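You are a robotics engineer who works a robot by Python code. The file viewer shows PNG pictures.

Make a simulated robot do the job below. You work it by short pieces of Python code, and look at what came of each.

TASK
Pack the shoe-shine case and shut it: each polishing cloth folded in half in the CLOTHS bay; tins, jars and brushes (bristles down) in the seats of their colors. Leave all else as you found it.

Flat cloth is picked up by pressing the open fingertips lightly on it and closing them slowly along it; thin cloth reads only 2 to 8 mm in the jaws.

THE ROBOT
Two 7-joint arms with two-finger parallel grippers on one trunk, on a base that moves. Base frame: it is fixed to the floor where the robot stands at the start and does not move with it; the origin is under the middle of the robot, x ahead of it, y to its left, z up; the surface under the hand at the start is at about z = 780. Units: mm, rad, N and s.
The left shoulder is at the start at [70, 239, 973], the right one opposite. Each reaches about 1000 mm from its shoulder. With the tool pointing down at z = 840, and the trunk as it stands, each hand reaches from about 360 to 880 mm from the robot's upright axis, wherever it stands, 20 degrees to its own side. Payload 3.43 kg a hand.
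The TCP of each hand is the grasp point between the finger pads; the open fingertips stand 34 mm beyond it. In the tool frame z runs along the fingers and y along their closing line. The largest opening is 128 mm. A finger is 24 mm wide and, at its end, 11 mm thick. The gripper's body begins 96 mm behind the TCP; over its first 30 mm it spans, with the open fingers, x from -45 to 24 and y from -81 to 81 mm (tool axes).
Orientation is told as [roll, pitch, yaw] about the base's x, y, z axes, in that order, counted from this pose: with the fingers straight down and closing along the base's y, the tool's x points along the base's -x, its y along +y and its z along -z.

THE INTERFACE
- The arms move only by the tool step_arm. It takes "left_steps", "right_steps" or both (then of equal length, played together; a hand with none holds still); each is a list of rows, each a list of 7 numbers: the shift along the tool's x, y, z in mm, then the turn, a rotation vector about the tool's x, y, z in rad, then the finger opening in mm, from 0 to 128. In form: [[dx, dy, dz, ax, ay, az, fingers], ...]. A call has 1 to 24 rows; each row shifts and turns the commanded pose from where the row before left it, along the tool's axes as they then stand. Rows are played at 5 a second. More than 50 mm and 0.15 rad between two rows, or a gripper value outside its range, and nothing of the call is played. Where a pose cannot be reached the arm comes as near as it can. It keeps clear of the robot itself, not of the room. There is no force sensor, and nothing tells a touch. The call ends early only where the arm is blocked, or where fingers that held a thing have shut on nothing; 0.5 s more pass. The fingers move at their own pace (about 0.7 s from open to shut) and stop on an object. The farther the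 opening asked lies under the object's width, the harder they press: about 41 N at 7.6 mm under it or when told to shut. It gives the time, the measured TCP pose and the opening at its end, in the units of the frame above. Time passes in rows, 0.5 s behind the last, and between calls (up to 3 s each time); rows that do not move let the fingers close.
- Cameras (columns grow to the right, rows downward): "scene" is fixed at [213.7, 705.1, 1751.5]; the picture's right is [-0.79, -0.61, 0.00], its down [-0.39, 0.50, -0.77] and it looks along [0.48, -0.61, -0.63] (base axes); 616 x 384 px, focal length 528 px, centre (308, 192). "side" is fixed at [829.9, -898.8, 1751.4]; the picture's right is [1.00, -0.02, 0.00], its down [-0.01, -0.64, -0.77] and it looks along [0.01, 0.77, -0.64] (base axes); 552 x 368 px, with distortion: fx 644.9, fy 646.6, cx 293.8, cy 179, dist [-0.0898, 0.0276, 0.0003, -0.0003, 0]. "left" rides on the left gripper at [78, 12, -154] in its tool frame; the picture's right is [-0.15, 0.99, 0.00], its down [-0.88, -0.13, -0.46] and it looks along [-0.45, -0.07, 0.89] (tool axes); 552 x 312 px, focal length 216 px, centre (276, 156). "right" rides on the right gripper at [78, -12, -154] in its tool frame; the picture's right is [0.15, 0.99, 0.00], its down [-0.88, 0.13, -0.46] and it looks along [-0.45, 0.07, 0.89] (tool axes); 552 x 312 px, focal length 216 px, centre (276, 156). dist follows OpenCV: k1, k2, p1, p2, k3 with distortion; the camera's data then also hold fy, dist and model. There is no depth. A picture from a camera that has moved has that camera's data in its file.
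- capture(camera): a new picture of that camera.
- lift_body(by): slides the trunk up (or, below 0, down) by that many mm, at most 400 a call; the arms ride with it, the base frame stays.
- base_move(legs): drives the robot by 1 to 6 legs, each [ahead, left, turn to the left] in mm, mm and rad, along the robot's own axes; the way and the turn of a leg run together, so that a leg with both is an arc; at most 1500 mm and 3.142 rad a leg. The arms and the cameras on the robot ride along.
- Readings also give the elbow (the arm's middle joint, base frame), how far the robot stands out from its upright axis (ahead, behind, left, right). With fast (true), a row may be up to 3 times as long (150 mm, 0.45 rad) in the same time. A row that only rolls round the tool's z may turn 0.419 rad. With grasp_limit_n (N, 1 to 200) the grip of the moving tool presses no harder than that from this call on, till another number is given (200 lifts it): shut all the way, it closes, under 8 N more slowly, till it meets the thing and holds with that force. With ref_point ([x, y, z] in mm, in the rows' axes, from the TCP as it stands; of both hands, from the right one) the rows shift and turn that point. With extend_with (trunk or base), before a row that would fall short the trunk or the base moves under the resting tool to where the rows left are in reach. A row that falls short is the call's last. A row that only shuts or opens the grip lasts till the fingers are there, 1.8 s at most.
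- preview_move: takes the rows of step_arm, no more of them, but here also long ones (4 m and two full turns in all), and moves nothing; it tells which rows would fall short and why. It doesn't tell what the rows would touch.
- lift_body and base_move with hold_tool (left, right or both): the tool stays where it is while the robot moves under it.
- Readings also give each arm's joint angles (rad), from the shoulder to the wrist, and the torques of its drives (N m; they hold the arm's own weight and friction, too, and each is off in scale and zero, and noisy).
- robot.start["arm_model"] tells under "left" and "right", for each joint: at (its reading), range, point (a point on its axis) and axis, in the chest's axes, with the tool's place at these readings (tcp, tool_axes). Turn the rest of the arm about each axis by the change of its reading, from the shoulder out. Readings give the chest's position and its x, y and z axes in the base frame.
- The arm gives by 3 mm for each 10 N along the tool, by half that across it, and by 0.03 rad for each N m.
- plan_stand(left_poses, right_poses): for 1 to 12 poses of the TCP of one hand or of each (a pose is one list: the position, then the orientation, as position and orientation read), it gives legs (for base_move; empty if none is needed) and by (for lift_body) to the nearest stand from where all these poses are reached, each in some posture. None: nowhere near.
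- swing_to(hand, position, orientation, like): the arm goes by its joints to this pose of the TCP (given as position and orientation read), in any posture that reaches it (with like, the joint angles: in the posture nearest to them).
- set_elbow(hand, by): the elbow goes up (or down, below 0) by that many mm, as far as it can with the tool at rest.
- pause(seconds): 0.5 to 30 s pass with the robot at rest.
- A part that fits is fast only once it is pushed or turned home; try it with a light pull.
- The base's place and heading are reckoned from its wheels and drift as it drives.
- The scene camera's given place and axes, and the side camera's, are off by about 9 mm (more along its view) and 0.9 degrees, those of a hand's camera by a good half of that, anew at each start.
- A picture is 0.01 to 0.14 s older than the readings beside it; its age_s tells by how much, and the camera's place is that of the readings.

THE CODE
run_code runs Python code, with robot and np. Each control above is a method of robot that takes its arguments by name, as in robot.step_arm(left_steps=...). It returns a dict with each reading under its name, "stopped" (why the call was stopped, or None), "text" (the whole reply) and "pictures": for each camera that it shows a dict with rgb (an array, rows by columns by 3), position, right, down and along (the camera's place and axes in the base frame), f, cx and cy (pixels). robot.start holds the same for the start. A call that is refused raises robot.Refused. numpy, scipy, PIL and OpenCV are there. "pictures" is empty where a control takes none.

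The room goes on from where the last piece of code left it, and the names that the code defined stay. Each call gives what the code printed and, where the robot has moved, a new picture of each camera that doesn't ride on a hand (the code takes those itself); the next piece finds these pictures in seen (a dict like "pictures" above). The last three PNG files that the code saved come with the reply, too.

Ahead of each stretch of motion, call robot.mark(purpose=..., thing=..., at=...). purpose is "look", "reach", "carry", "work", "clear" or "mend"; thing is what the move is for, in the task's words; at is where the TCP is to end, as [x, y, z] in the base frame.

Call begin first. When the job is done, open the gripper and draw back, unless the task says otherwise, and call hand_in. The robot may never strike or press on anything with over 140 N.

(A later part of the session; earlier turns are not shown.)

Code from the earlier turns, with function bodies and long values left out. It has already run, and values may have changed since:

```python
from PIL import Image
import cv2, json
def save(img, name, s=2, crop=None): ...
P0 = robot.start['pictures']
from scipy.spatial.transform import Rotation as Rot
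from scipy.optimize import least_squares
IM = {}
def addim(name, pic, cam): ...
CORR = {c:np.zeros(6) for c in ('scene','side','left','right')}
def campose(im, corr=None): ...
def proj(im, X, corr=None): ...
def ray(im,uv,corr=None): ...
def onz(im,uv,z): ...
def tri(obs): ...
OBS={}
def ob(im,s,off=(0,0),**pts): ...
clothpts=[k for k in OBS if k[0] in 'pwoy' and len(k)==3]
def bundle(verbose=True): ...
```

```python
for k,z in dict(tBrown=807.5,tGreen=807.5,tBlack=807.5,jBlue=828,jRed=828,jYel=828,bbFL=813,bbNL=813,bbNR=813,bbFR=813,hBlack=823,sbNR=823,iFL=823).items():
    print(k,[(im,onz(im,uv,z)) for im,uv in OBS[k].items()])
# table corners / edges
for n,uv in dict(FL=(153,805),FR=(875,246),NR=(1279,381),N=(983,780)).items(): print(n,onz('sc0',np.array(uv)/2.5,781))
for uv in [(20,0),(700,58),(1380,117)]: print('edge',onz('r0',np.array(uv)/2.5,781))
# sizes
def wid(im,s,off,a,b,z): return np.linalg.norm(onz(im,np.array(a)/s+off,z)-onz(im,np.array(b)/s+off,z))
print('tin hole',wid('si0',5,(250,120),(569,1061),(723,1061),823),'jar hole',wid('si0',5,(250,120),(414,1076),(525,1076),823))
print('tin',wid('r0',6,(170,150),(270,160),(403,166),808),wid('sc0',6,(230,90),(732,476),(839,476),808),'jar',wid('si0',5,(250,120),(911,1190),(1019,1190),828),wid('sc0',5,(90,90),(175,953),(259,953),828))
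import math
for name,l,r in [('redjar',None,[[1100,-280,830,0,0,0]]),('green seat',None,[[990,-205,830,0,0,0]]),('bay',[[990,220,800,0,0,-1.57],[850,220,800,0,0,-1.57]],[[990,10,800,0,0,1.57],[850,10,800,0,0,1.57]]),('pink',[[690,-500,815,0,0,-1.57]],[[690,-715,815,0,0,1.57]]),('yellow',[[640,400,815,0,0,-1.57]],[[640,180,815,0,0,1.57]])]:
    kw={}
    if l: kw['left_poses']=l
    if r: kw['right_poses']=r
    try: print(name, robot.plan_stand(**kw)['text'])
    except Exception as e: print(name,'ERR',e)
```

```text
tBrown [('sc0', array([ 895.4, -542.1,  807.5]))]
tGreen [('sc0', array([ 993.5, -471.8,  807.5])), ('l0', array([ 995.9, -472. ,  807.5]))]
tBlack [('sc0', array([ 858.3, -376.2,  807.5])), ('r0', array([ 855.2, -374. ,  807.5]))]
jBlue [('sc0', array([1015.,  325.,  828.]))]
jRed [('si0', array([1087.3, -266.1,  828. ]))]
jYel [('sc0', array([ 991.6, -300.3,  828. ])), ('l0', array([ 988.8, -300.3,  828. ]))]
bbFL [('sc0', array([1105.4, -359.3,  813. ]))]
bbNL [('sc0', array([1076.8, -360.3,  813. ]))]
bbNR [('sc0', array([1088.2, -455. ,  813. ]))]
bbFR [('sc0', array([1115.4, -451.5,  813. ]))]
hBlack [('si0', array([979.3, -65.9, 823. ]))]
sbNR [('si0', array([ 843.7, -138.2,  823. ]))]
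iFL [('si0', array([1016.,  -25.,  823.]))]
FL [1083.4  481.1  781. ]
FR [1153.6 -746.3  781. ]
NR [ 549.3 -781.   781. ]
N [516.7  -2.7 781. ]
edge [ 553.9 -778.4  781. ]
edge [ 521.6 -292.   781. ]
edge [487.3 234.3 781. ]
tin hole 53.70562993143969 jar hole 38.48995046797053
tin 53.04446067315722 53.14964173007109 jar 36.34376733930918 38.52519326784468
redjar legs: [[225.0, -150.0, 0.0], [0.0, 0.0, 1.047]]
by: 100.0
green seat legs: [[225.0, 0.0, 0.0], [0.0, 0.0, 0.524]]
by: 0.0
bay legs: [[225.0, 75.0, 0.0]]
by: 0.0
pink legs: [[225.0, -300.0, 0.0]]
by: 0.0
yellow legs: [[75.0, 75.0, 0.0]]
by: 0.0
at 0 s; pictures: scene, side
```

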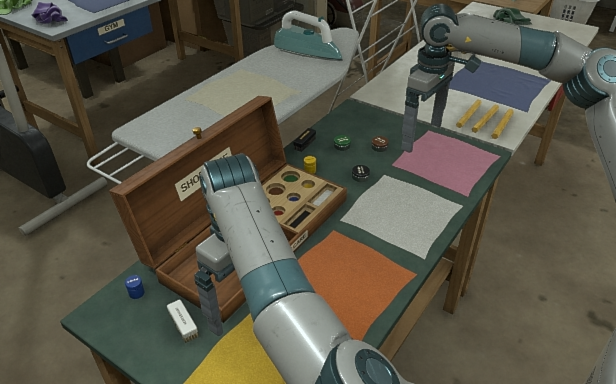

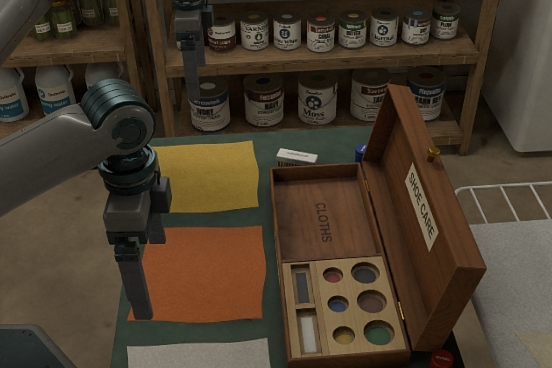

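```python
def top(im,z,x0,x1,y0,y1,s=1.0,grid=50):
    if isinstance(im,str): im=IM[im]
    xs=np.arange(x1,x0,-1/s)-0.5/s; ys=np.arange(y1,y0,-1/s)-0.5/s
    Y,X=np.meshgrid(ys,xs)
    uv=proj(im,np.stack([X.ravel(),Y.ravel(),np.full(X.size,z)],1))-0.5
    out=cv2.remap(np.ascontiguousarray(im['rgb']),uv[:,0].reshape(X.shape).astype('f4'),uv[:,1].reshape(X.shape).astype('f4'),cv2.INTER_CUBIC)
    if grid:
        o=out.copy()
        for x in range(int(np.ceil(x0/grid))*grid,int(x1),grid):
            r=int((x1-x)*s); cv2.line(o,(0,r),(o.shape[1],r),(255,255,255),1); cv2.putText(out,str(x),(2,r-2),0,0.4,(0,255,255),1)
        for y in range(int(np.ceil(y0/grid))*grid,int(y1),grid):
            c=int((y1-y)*s); cv2.line(o,(c,0),(c,o.shape[0]),(255,255,255),1); cv2.putText(out,str(y),(c+2,12),0,0.4,(0,255,255),1)
        out=cv2.addWeighted(out,0.8,o,0.2,0)
    return out
Image.fromarray(np.vstack([top('r0',782,450,900,-800,500,1.1),top('l0',782,450,900,-800,500,1.1)])).save('a.png')
print('leg foot',onz('sc0',np.array((1123,783))/2.5,0), onz('sc0',np.array((1160,740))/2.5,0))
def onx(im,uv,x):
    p,d=ray(im,uv); return p+d*(x-p[0])/d[0]
for uv in [(1110,645),(1130,680),(980,890)]: print(onx('sc0',np.array(uv)/2.5,570))

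R0m=np.diag([-1.,1,-1])
def Rof(o): return Rot.from_euler('xyz',o).as_matrix()@R0m
def oof(R): return Rot.from_matrix(R@R0m.T).as_euler('xyz')
def Rax(ax,deg): return Rot.from_rotvec(np.radians(deg)*np.array(ax,float)/np.linalg.norm(ax)).as_matrix()
def Ryaw(deg): return Rax([0,0,1],deg)@R0m
ST=dict(robot.start)
CMD={}
def sync(r=None,hands=('left','right')):
    r=r or ST
    for h in hands: CMD[h]=[np.array(r[h+'_position'],float),Rof(r[h+'_orientation']),CMD[h][2] if h in CMD else 128.]
sync()
def upd(r):
    for k,v in r.items():
        if k not in('pictures',): ST[k]=v
def show(r=None):
    r=r or ST
    print('t',r.get('time'),'stopped',r.get('stopped'),'base',r.get('robot x, y, heading'),'chest',r.get('chest position'))
    for h in('left','right'):
        print(' ',h,r[h+'_position'],np.degrees(r[h+'_orientation']),'w',r[h+'_gripper_width'],'dev',np.array(r[h+'_position'])-CMD[h][0],'q',r[h+'_joint angles'],'tau',r[h+'_joint torques'],'elb',r[h+'_elbow'])
def rows_of(h,poses,start=None):
    p,R,g=start or CMD[h]; rows=[]
    for (p2,R2,g2) in poses:
        rows.append([*map(float,R.T@(np.array(p2)-p)),*map(float,Rot.from_matrix(R.T@R2).as_rotvec()),float(g2)]); p,R=np.array(p2,float),R2
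    return rows
from scipy.interpolate import CubicSpline, PchipInterpolator
def dense(start,wps,blend=40,N=60):
    # polyline through waypoints with rounded corners; returns arrays
    P=[np.array(start[0],float)]+[np.array(w[0],float) for w in wps]
    Rs=[start[1]]+[w[1] for w in wps]; G=[start[2]]+[w[2] for w in wps]
    L=[max(np.linalg.norm(P[i+1]-P[i]),Rot.from_matrix(Rs[i].T@Rs[i+1]).magnitude()*330,1e-3) for i in range(len(wps))]
    S=np.concatenate([[0],np.cumsum(L)])
    def lin(s):
        i=min(max(np.searchsorted(S,s,side='right')-1,0),len(L)-1); t=(s-S[i])/L[i]
        return P[i]+(P[i+1]-P[i])*t, Rs[i]@Rot.from_rotvec(Rot.from_matrix(Rs[i].T@Rs[i+1]).as_rotvec()*t).as_matrix(), G[i]+(G[i+1]-G[i])*t
    def at(s):
        p,R,g=lin(s)
        for i in range(1,len(L)):
            b=min(blend,L[i-1]/2,L[i]/2)
            if b>0 and abs(s-S[i])<b:
                t=(s-S[i]+b)/(2*b); a=lin(S[i]-b)[0]; c=lin(S[i]+b)[0]
                p=(1-t)**2*a+2*t*(1-t)*P[i]+t*t*c
        return p,R,g
    return S[-1],at
def prof(n,ramp=2):
    v=np.array([min(1,(i+1)/(ramp+1),(n-i)/(ramp+1)) for i in range(n)]); return np.cumsum(v)/v.sum(), v.max()/v.sum()
def plan(left=None,right=None,v=44,n=None,blend=40,ramp=2):
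    D={h:dense(CMD[h],w,blend) for h,w in(('left',left),('right',right)) if w}
    if n is None:
        Lm=max(d[0] for d in D.values()); n=1
        while prof(n,ramp)[1]*Lm>v: n+=1
    u=prof(n,ramp)[0]
    return {h:[d[1](x*d[0]) for x in u] for h,d in D.items()}
def pv(pl):
    n=len(next(iter(pl.values()))); k=int(np.ceil(n/24))
    idx=list(range(n-1,-1,-k))[::-1]
    r=robot.preview_move(**{h+'_steps':rows_of(h,[ps[i] for i in idx]) for h,ps in pl.items()}); print(n,'rows:',r['text']); return r
def play(pl,**kw):
    n=len(next(iter(pl.values()))); r=None
    for i in range(0,n,24):
        r=robot.step_arm(**{h+'_steps':rows_of(h,ps[i:i+24]) for h,ps in pl.items()},**kw); upd(r)
        for h,ps in pl.items():
            e=ps[i:i+24][-1]; CMD[h]=[np.array(e[0],float),e[1],e[2]]
        if r['stopped']: print('STOPPED',r['stopped']); break
    return r
def cap(name,cam):
    r=robot.capture(camera=cam); d=addim(name,r['pictures'][cam],cam); return d['rgb']
pl=plan(left=[([654,92,850],Ryaw(-90),44)],right=[([655,-111,850],Ryaw(-90),44)])
r=pv(pl); print({k:v for k,v in r.items() if k!='text'})
```

```text
leg foot [ 588.4 -712.8    0. ] [ 580.4 -833.3    0. ]
[ 570.  -429.9  570.6]
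[ 570.  -546.5  406. ]
[ 570.  -165.6  363.8]
14 rows: every row is in reach
{'stopped': None, 'every row is in reach': '', 'pictures': {}}
at 0 s; pictures: scene, side, a.png
```

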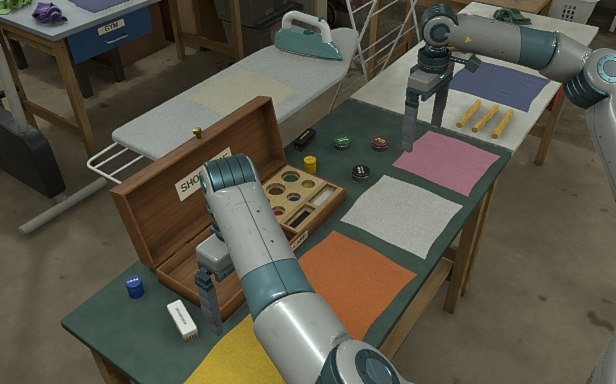

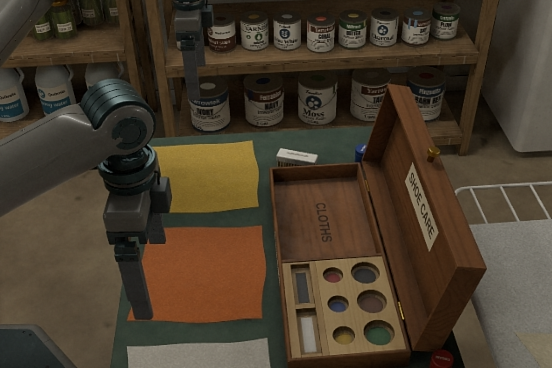

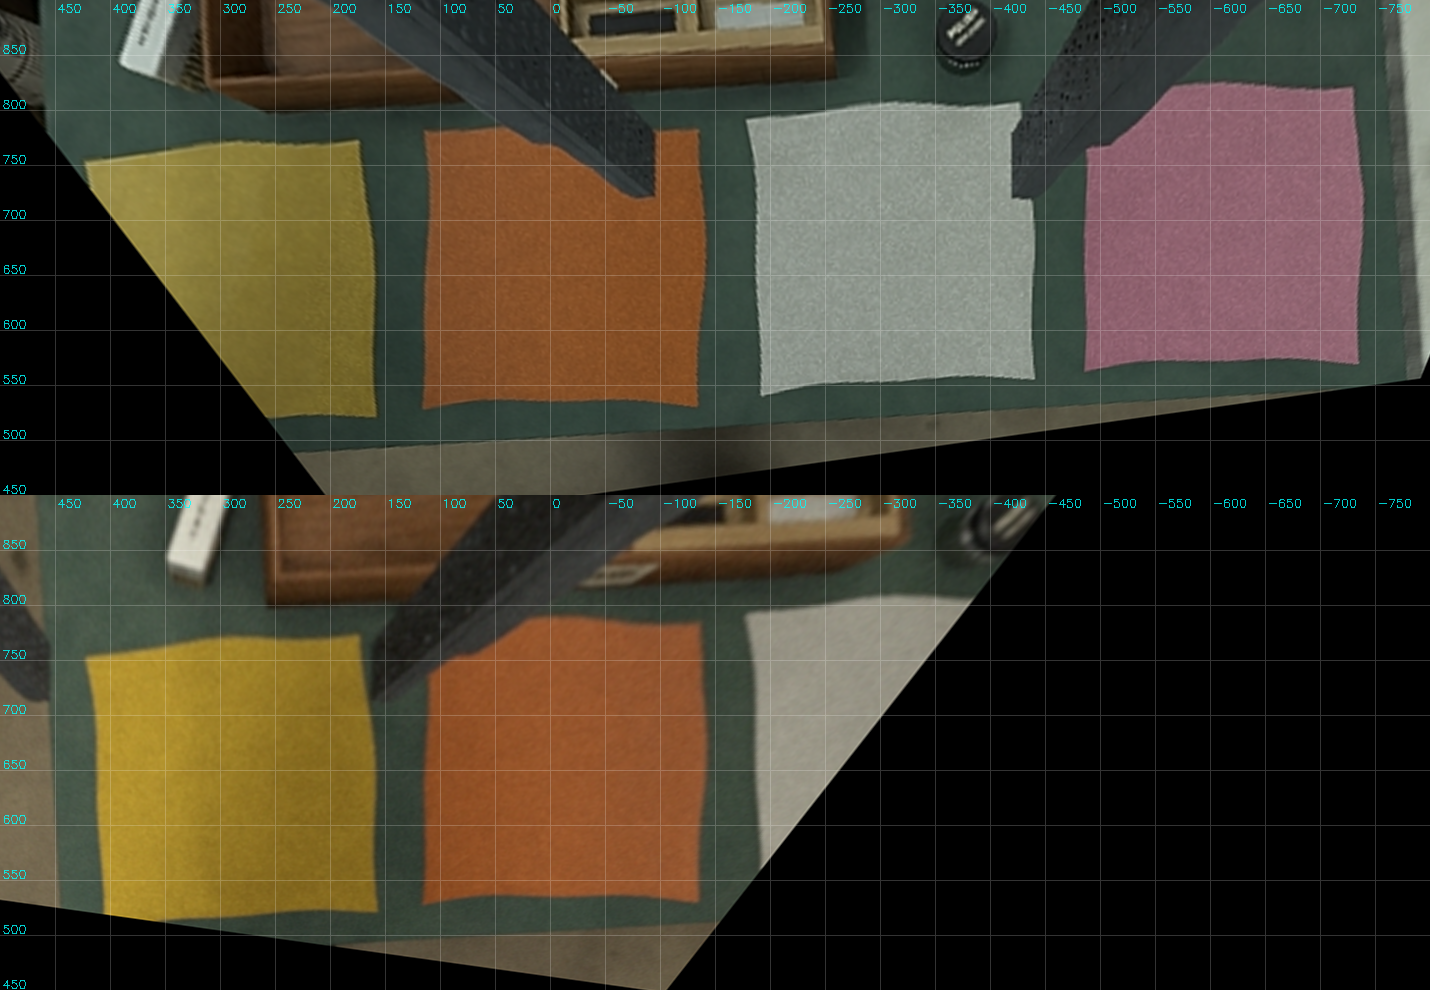

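```python
robot.mark(purpose='reach',thing='orange polishing cloth',at=[655,90,815])
pl=plan(left=[([655,90,895],Ryaw(-90),44)],right=[([657,-116,895],Ryaw(-90),44)])
play(pl); show()
save(cap('l1','left'),'l.png',2.5); save(cap('r1','right'),'r.png',2.5)
```

```text
t 4.5 stopped None base [2.0, 0.7, -0.004] chest [4.6, -0.0, 972.2]
  left [654.3, 90.1, 895.6] [  0.    0.  -90.1] w 42.9 dev [-0.7  0.1  0.6] q [2.04, 0.351, -1.899, 1.447, 2.023, -1.482, -0.571] tau [29.88, -0.71, 11.35, -3.62, 0.01, 0.16, 0.21] elb [443.0, 358.0, 1150.0]
  right [656.2, -116.3, 895.5] [  0.   -0.2 -90.2] w 43.2 dev [-0.8 -0.3  0.5] q [2.192, 0.328, -2.171, 1.464, -0.935, 1.323, -0.695] tau [29.13, 1.3, 8.64, -5.24, 0.18, 0.0, 0.13] elb [418.0, -352.0, 1199.0]
at 5 s; pictures: scene, side, l.png, r.png
```

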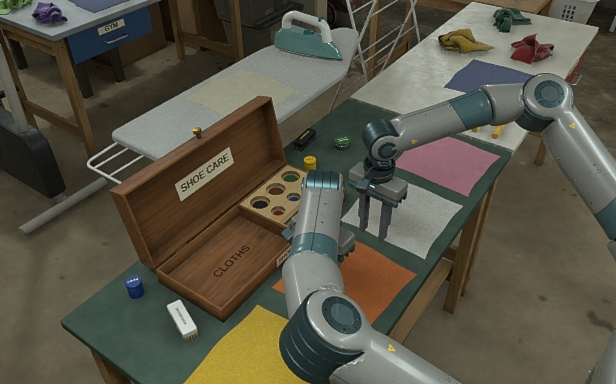

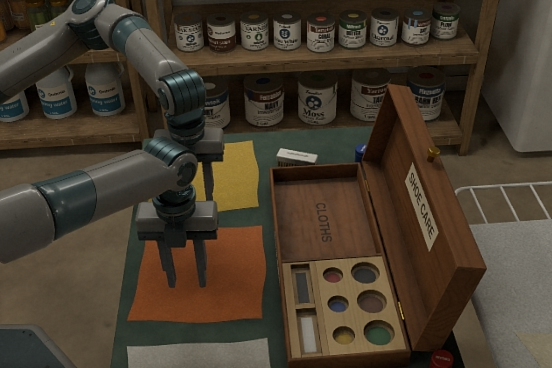

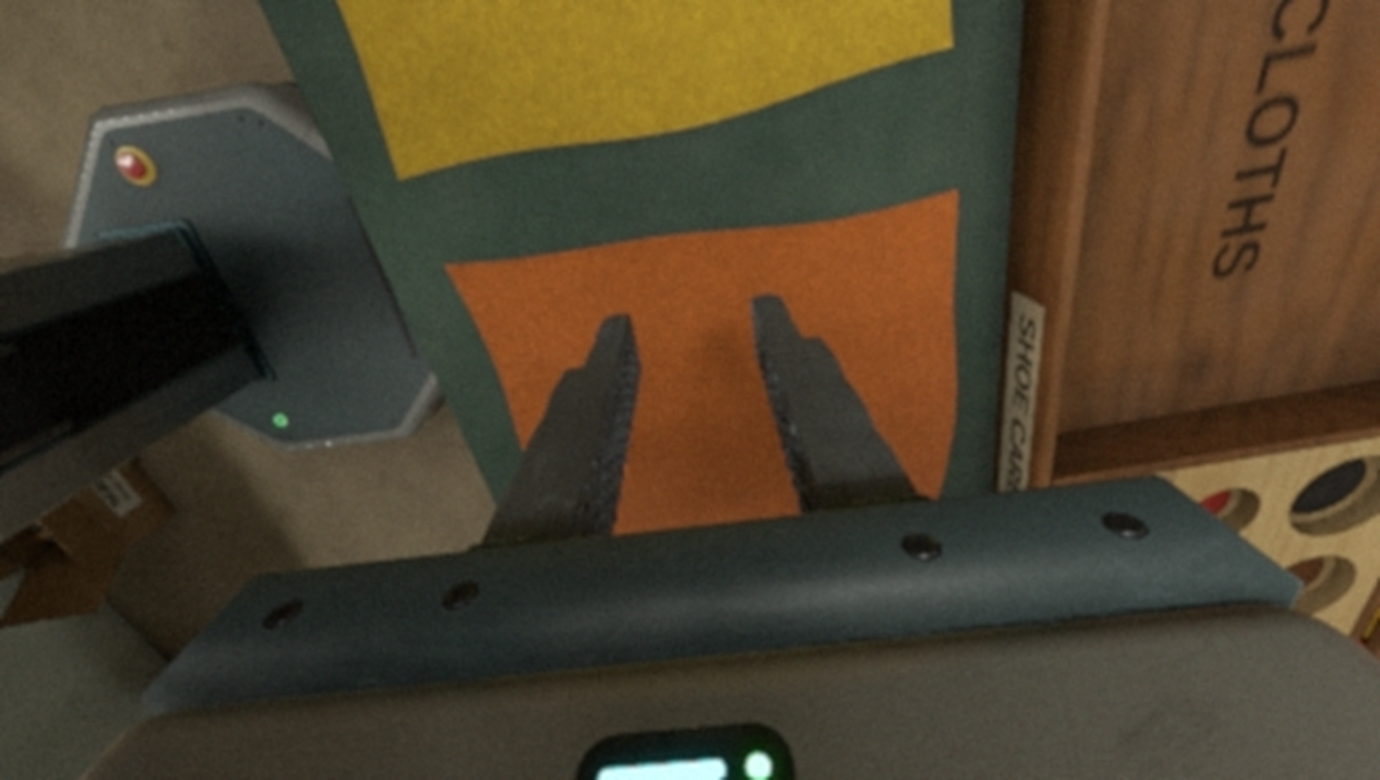

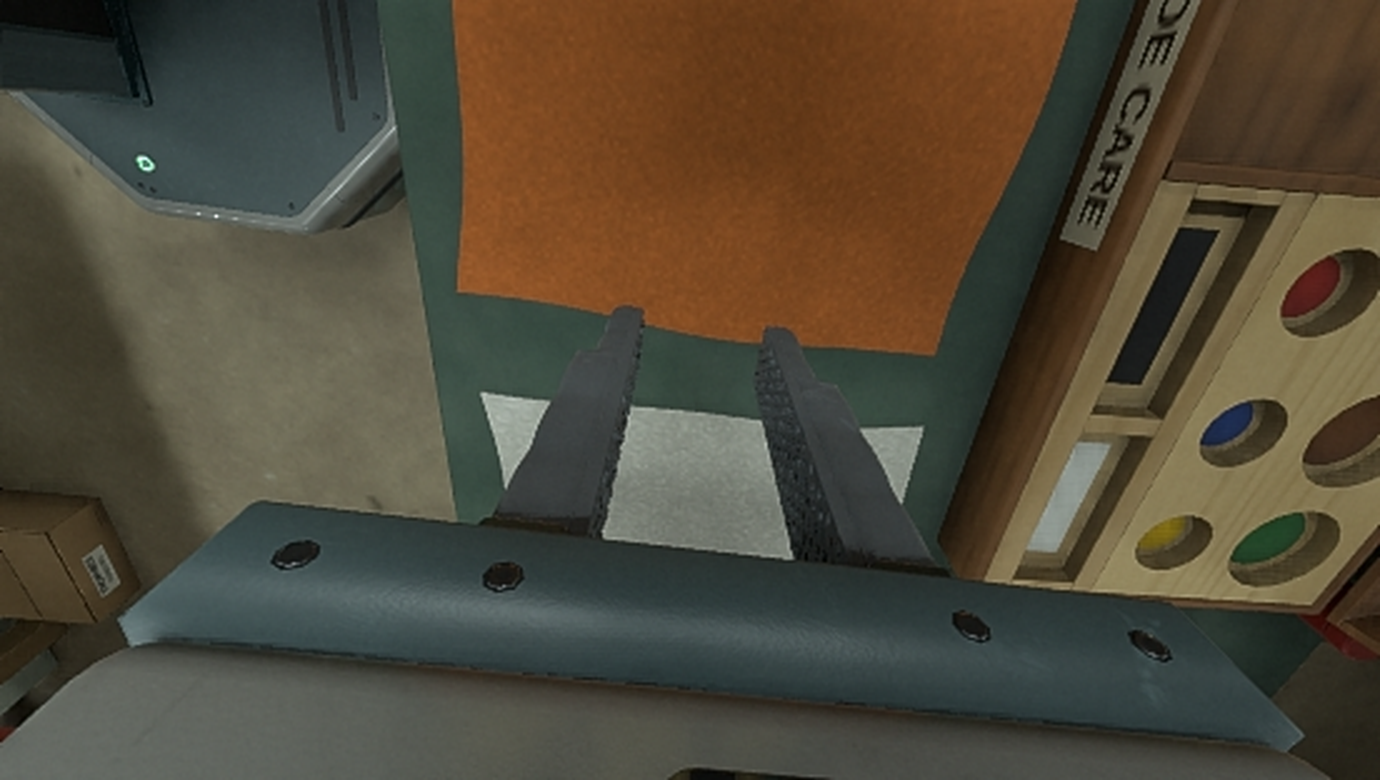

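```python
ob('l1',2.5,oNL=(445,266),oFL=(959,189),yNR=(398,181),yFR=(952,47))
ob('r1',2.5,oNR=(457,291),oFR=(937,355),wNL=(481,392),wFL=(923,426),hRed=(1329,292),hBlue=(1244,432),hYel=(1173,542),hGreen=(1283,548),iNL=(1162,181),iNR=(984,580),cNRb=(938,541))
addim('sc1',seen['scene'],'scene'); addim('si1',seen['side'],'side')
PT=bundle(False)
for k in ['oNL','oFL','oNR','oFR','yNR','yFR','yFL','wNL','wFL','hRed','hBlue','hYel','hGreen','hBrown','iNL','iNR','cNRb']: print(k,PT[k],[round(float(np.linalg.norm(proj(im,PT[k])-uv)),1) for im,uv in OBS[k].items()])
print('led',tri([('l1',np.array((281,420))/2.5),('r1',np.array((145,163))/2.5)]))
zb=tri([('l1',np.array((281,420))/2.5),('r1',np.array((145,163))/2.5)])[2]
for uv in [(152,208),(303,235),(398,135)]: print(onz('r1',np.array(uv)/2.5,zb))
for uv in [(95,115),(250,86),(300,448),(405,435),(438,380)]: print(onz('l1',np.array(uv)/2.5,zb))
save(seen['scene']['rgb'],'a.png',5,(140,130,400,350))
save(seen['scene']['rgb'],'b.png',6,(380,180,520,384))
save(IM['r1']['rgb'],'c.png',6,(380,40,552,280))
```

```text
scene [11.6  5.3 -6.6] [0.03, -0.58, -0.38]
side [ 2.5  3.3 11.8] [-0.1, -0.03, 0.33]
left [-2.6  4.5  0.8] [-0.14, 0.34, -0.45]
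right [-3.5  2.4  0.7] [0.32, -0.28, 0.23]
zt 781.0071769483648
oNL [531.5 112.2 781.5] [0.4, 0.6, 0.1]
oFL [782.9 113.8 781.8] [0.1, 1.3, 0.2]
oNR [ 534.3 -136.9  782. ] [0.3, 0.1, 0.5, 0.2, 0.3]
oFR [ 786.6 -136.6  782.5] [0.7, 0.1, 0.1, 0.2, 0.5]
yNR [524.  153.7 782.1] [0.1, 0.3, 0.3]
yFR [774.8 172.1 782.3] [0.2, 0.2, 0.1, 0.1]
yFL [753.6 419.8 782. ] [0.2, 0.0, 0.2]
wNL [ 544.2 -194.7  781.9] [0.2, 0.3, 0.1, 0.3]
wFL [ 795.7 -180.6  781.7] [0.2, 0.4, 0.5, 0.3, 0.4]
hRed [920.7 -70.5 823.3] [0.2, 0.3, 0.1]
hBlue [ 926.  -140.2  823.7] [0.2, 0.2, 0.3, 0.3]
hYel [ 930.3 -210.3  823.6] [0.1, 0.2, 0.1, 0.1]
hGreen [ 992.4 -205.9  823.5] [0.1, 0.2, 0.1]
hBrown [ 987.9 -135.8  822.9] [0.0, 0.0]
iNL [825.5 -38.8 824.1] [0.2, 0.6, 0.1]
iNR [ 839.7 -254.2  824.2] [0.1, 0.4, 0.4, 0.2, 1.4]
cNRb [ 833.5 -262.2  782.2] [0.3, 0.1]
led [ -90.  -203.8  255.9]
[ -97.1 -264.3  255.9]
[ 107.6 -272.9  255.9]
[ 257.  -120.   255.9]
[-109.8  266.   255.9]
[108.  269.3 255.9]
[ -86.  -262.2  255.9]
[ 106.2 -262.   255.9]
[ 199.8 -167.8  255.9]
at 5 s; pictures: a.png, b.png, c.png
```

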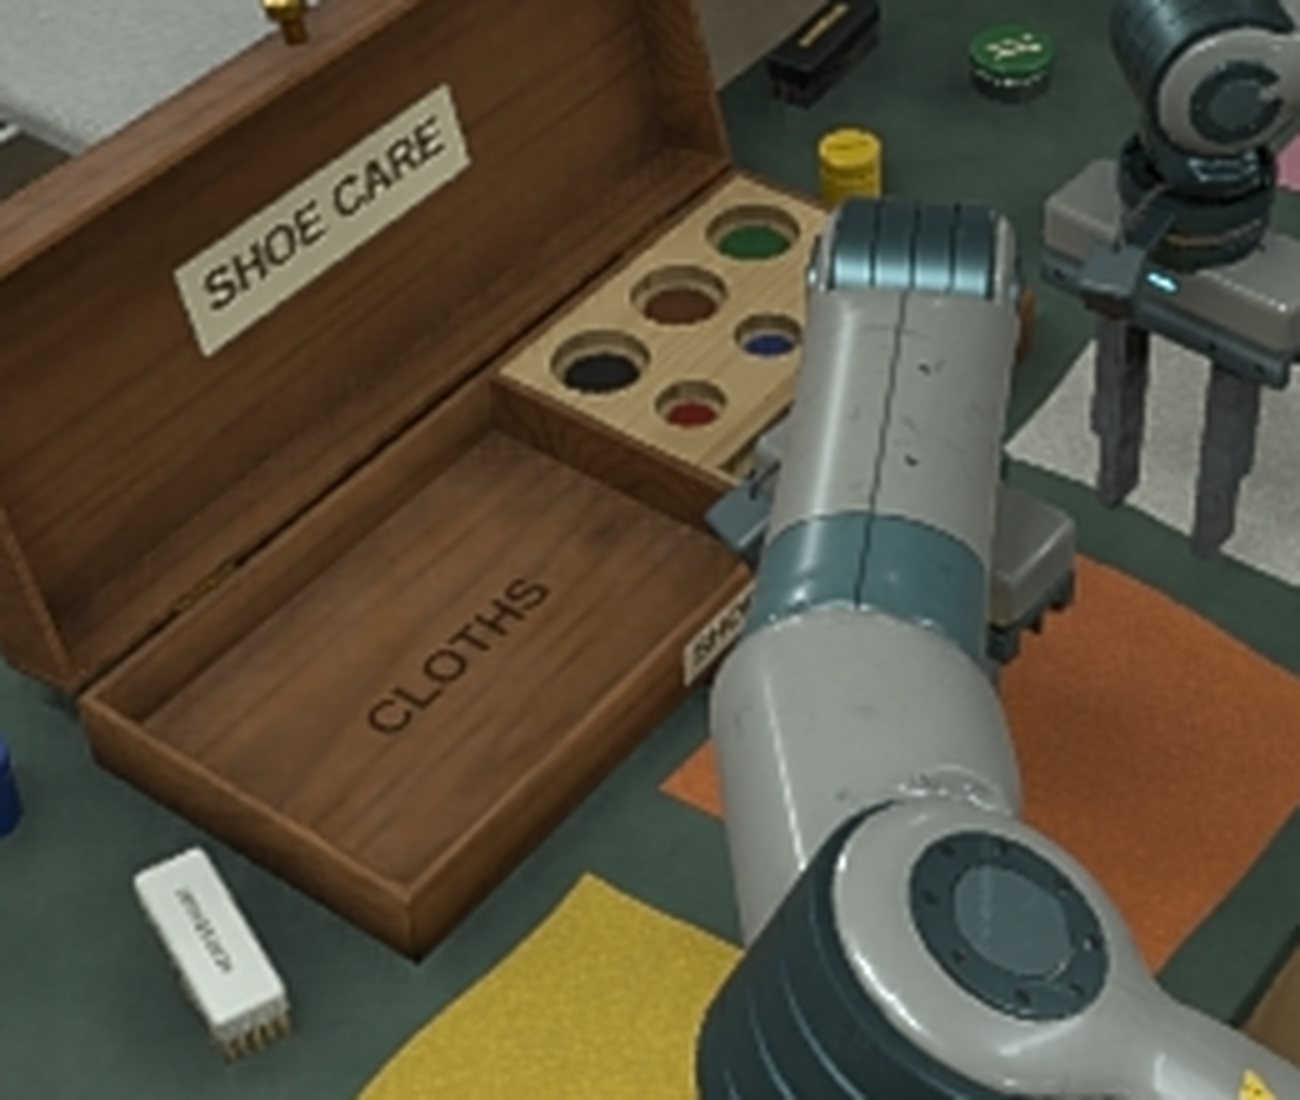

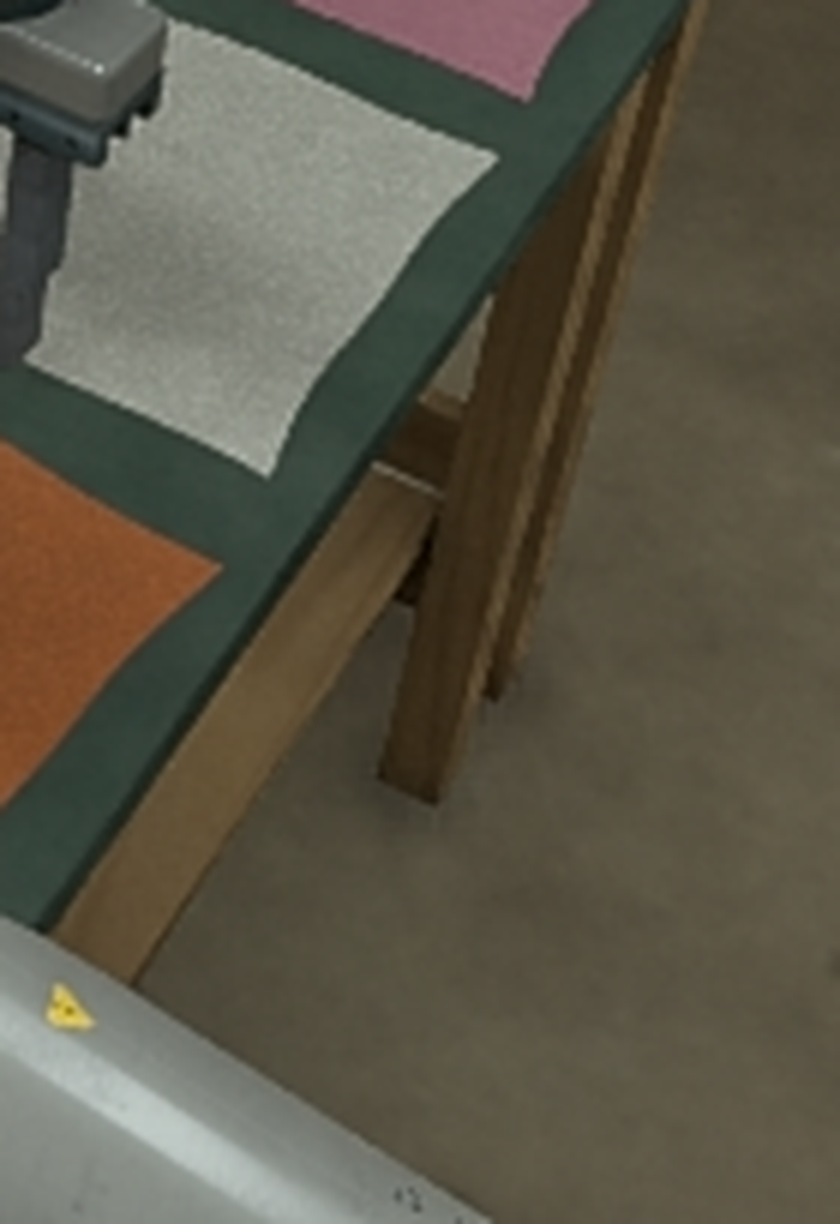

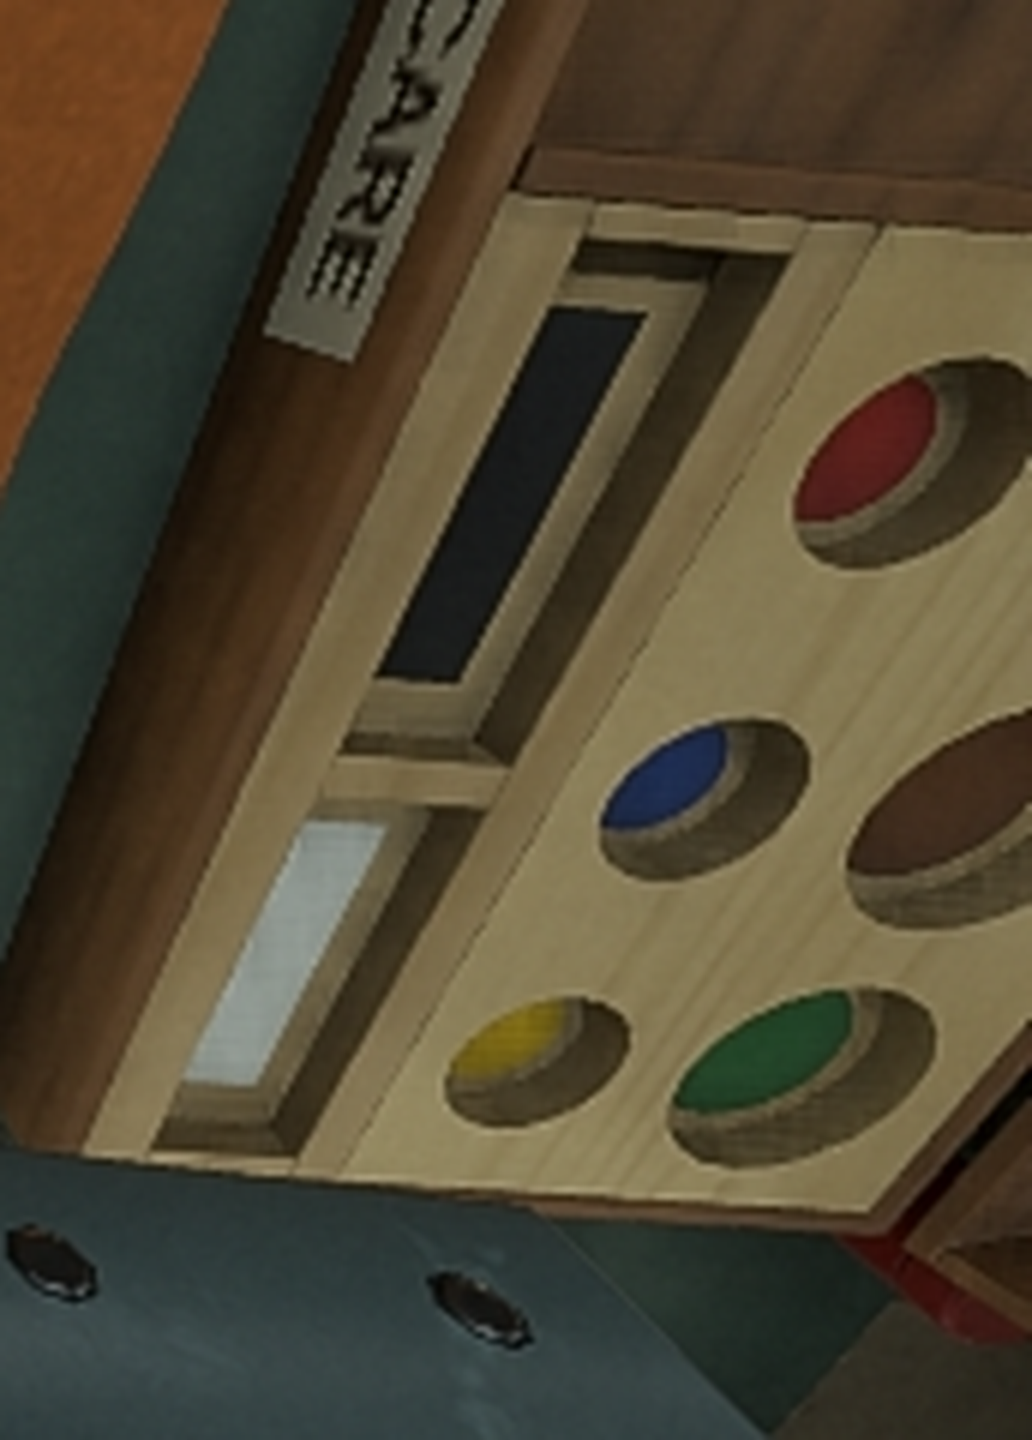

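```python
def two(a,b,crop,s,name):
    ims=[np.array(Image.fromarray(np.ascontiguousarray(x[crop[1]:crop[3],crop[0]:crop[2]])).resize(((crop[2]-crop[0])*s,(crop[3]-crop[1])*s),Image.LANCZOS)) for x in (a,b)]
    Image.fromarray(np.vstack(ims)).save(name)
two(IM['l1']['rgb'],IM['r1']['rgb'],(90,190,490,280),4,'a.png')
two(IM['l1']['rgb'],IM['r1']['rgb'],(215,105,345,170),10,'b.png')
two(IM['l0']['rgb'],IM['r0']['rgb'],(180,100,400,170),7,'c.png')
```

```text
at 5 s; pictures: a.png, b.png, c.png
```

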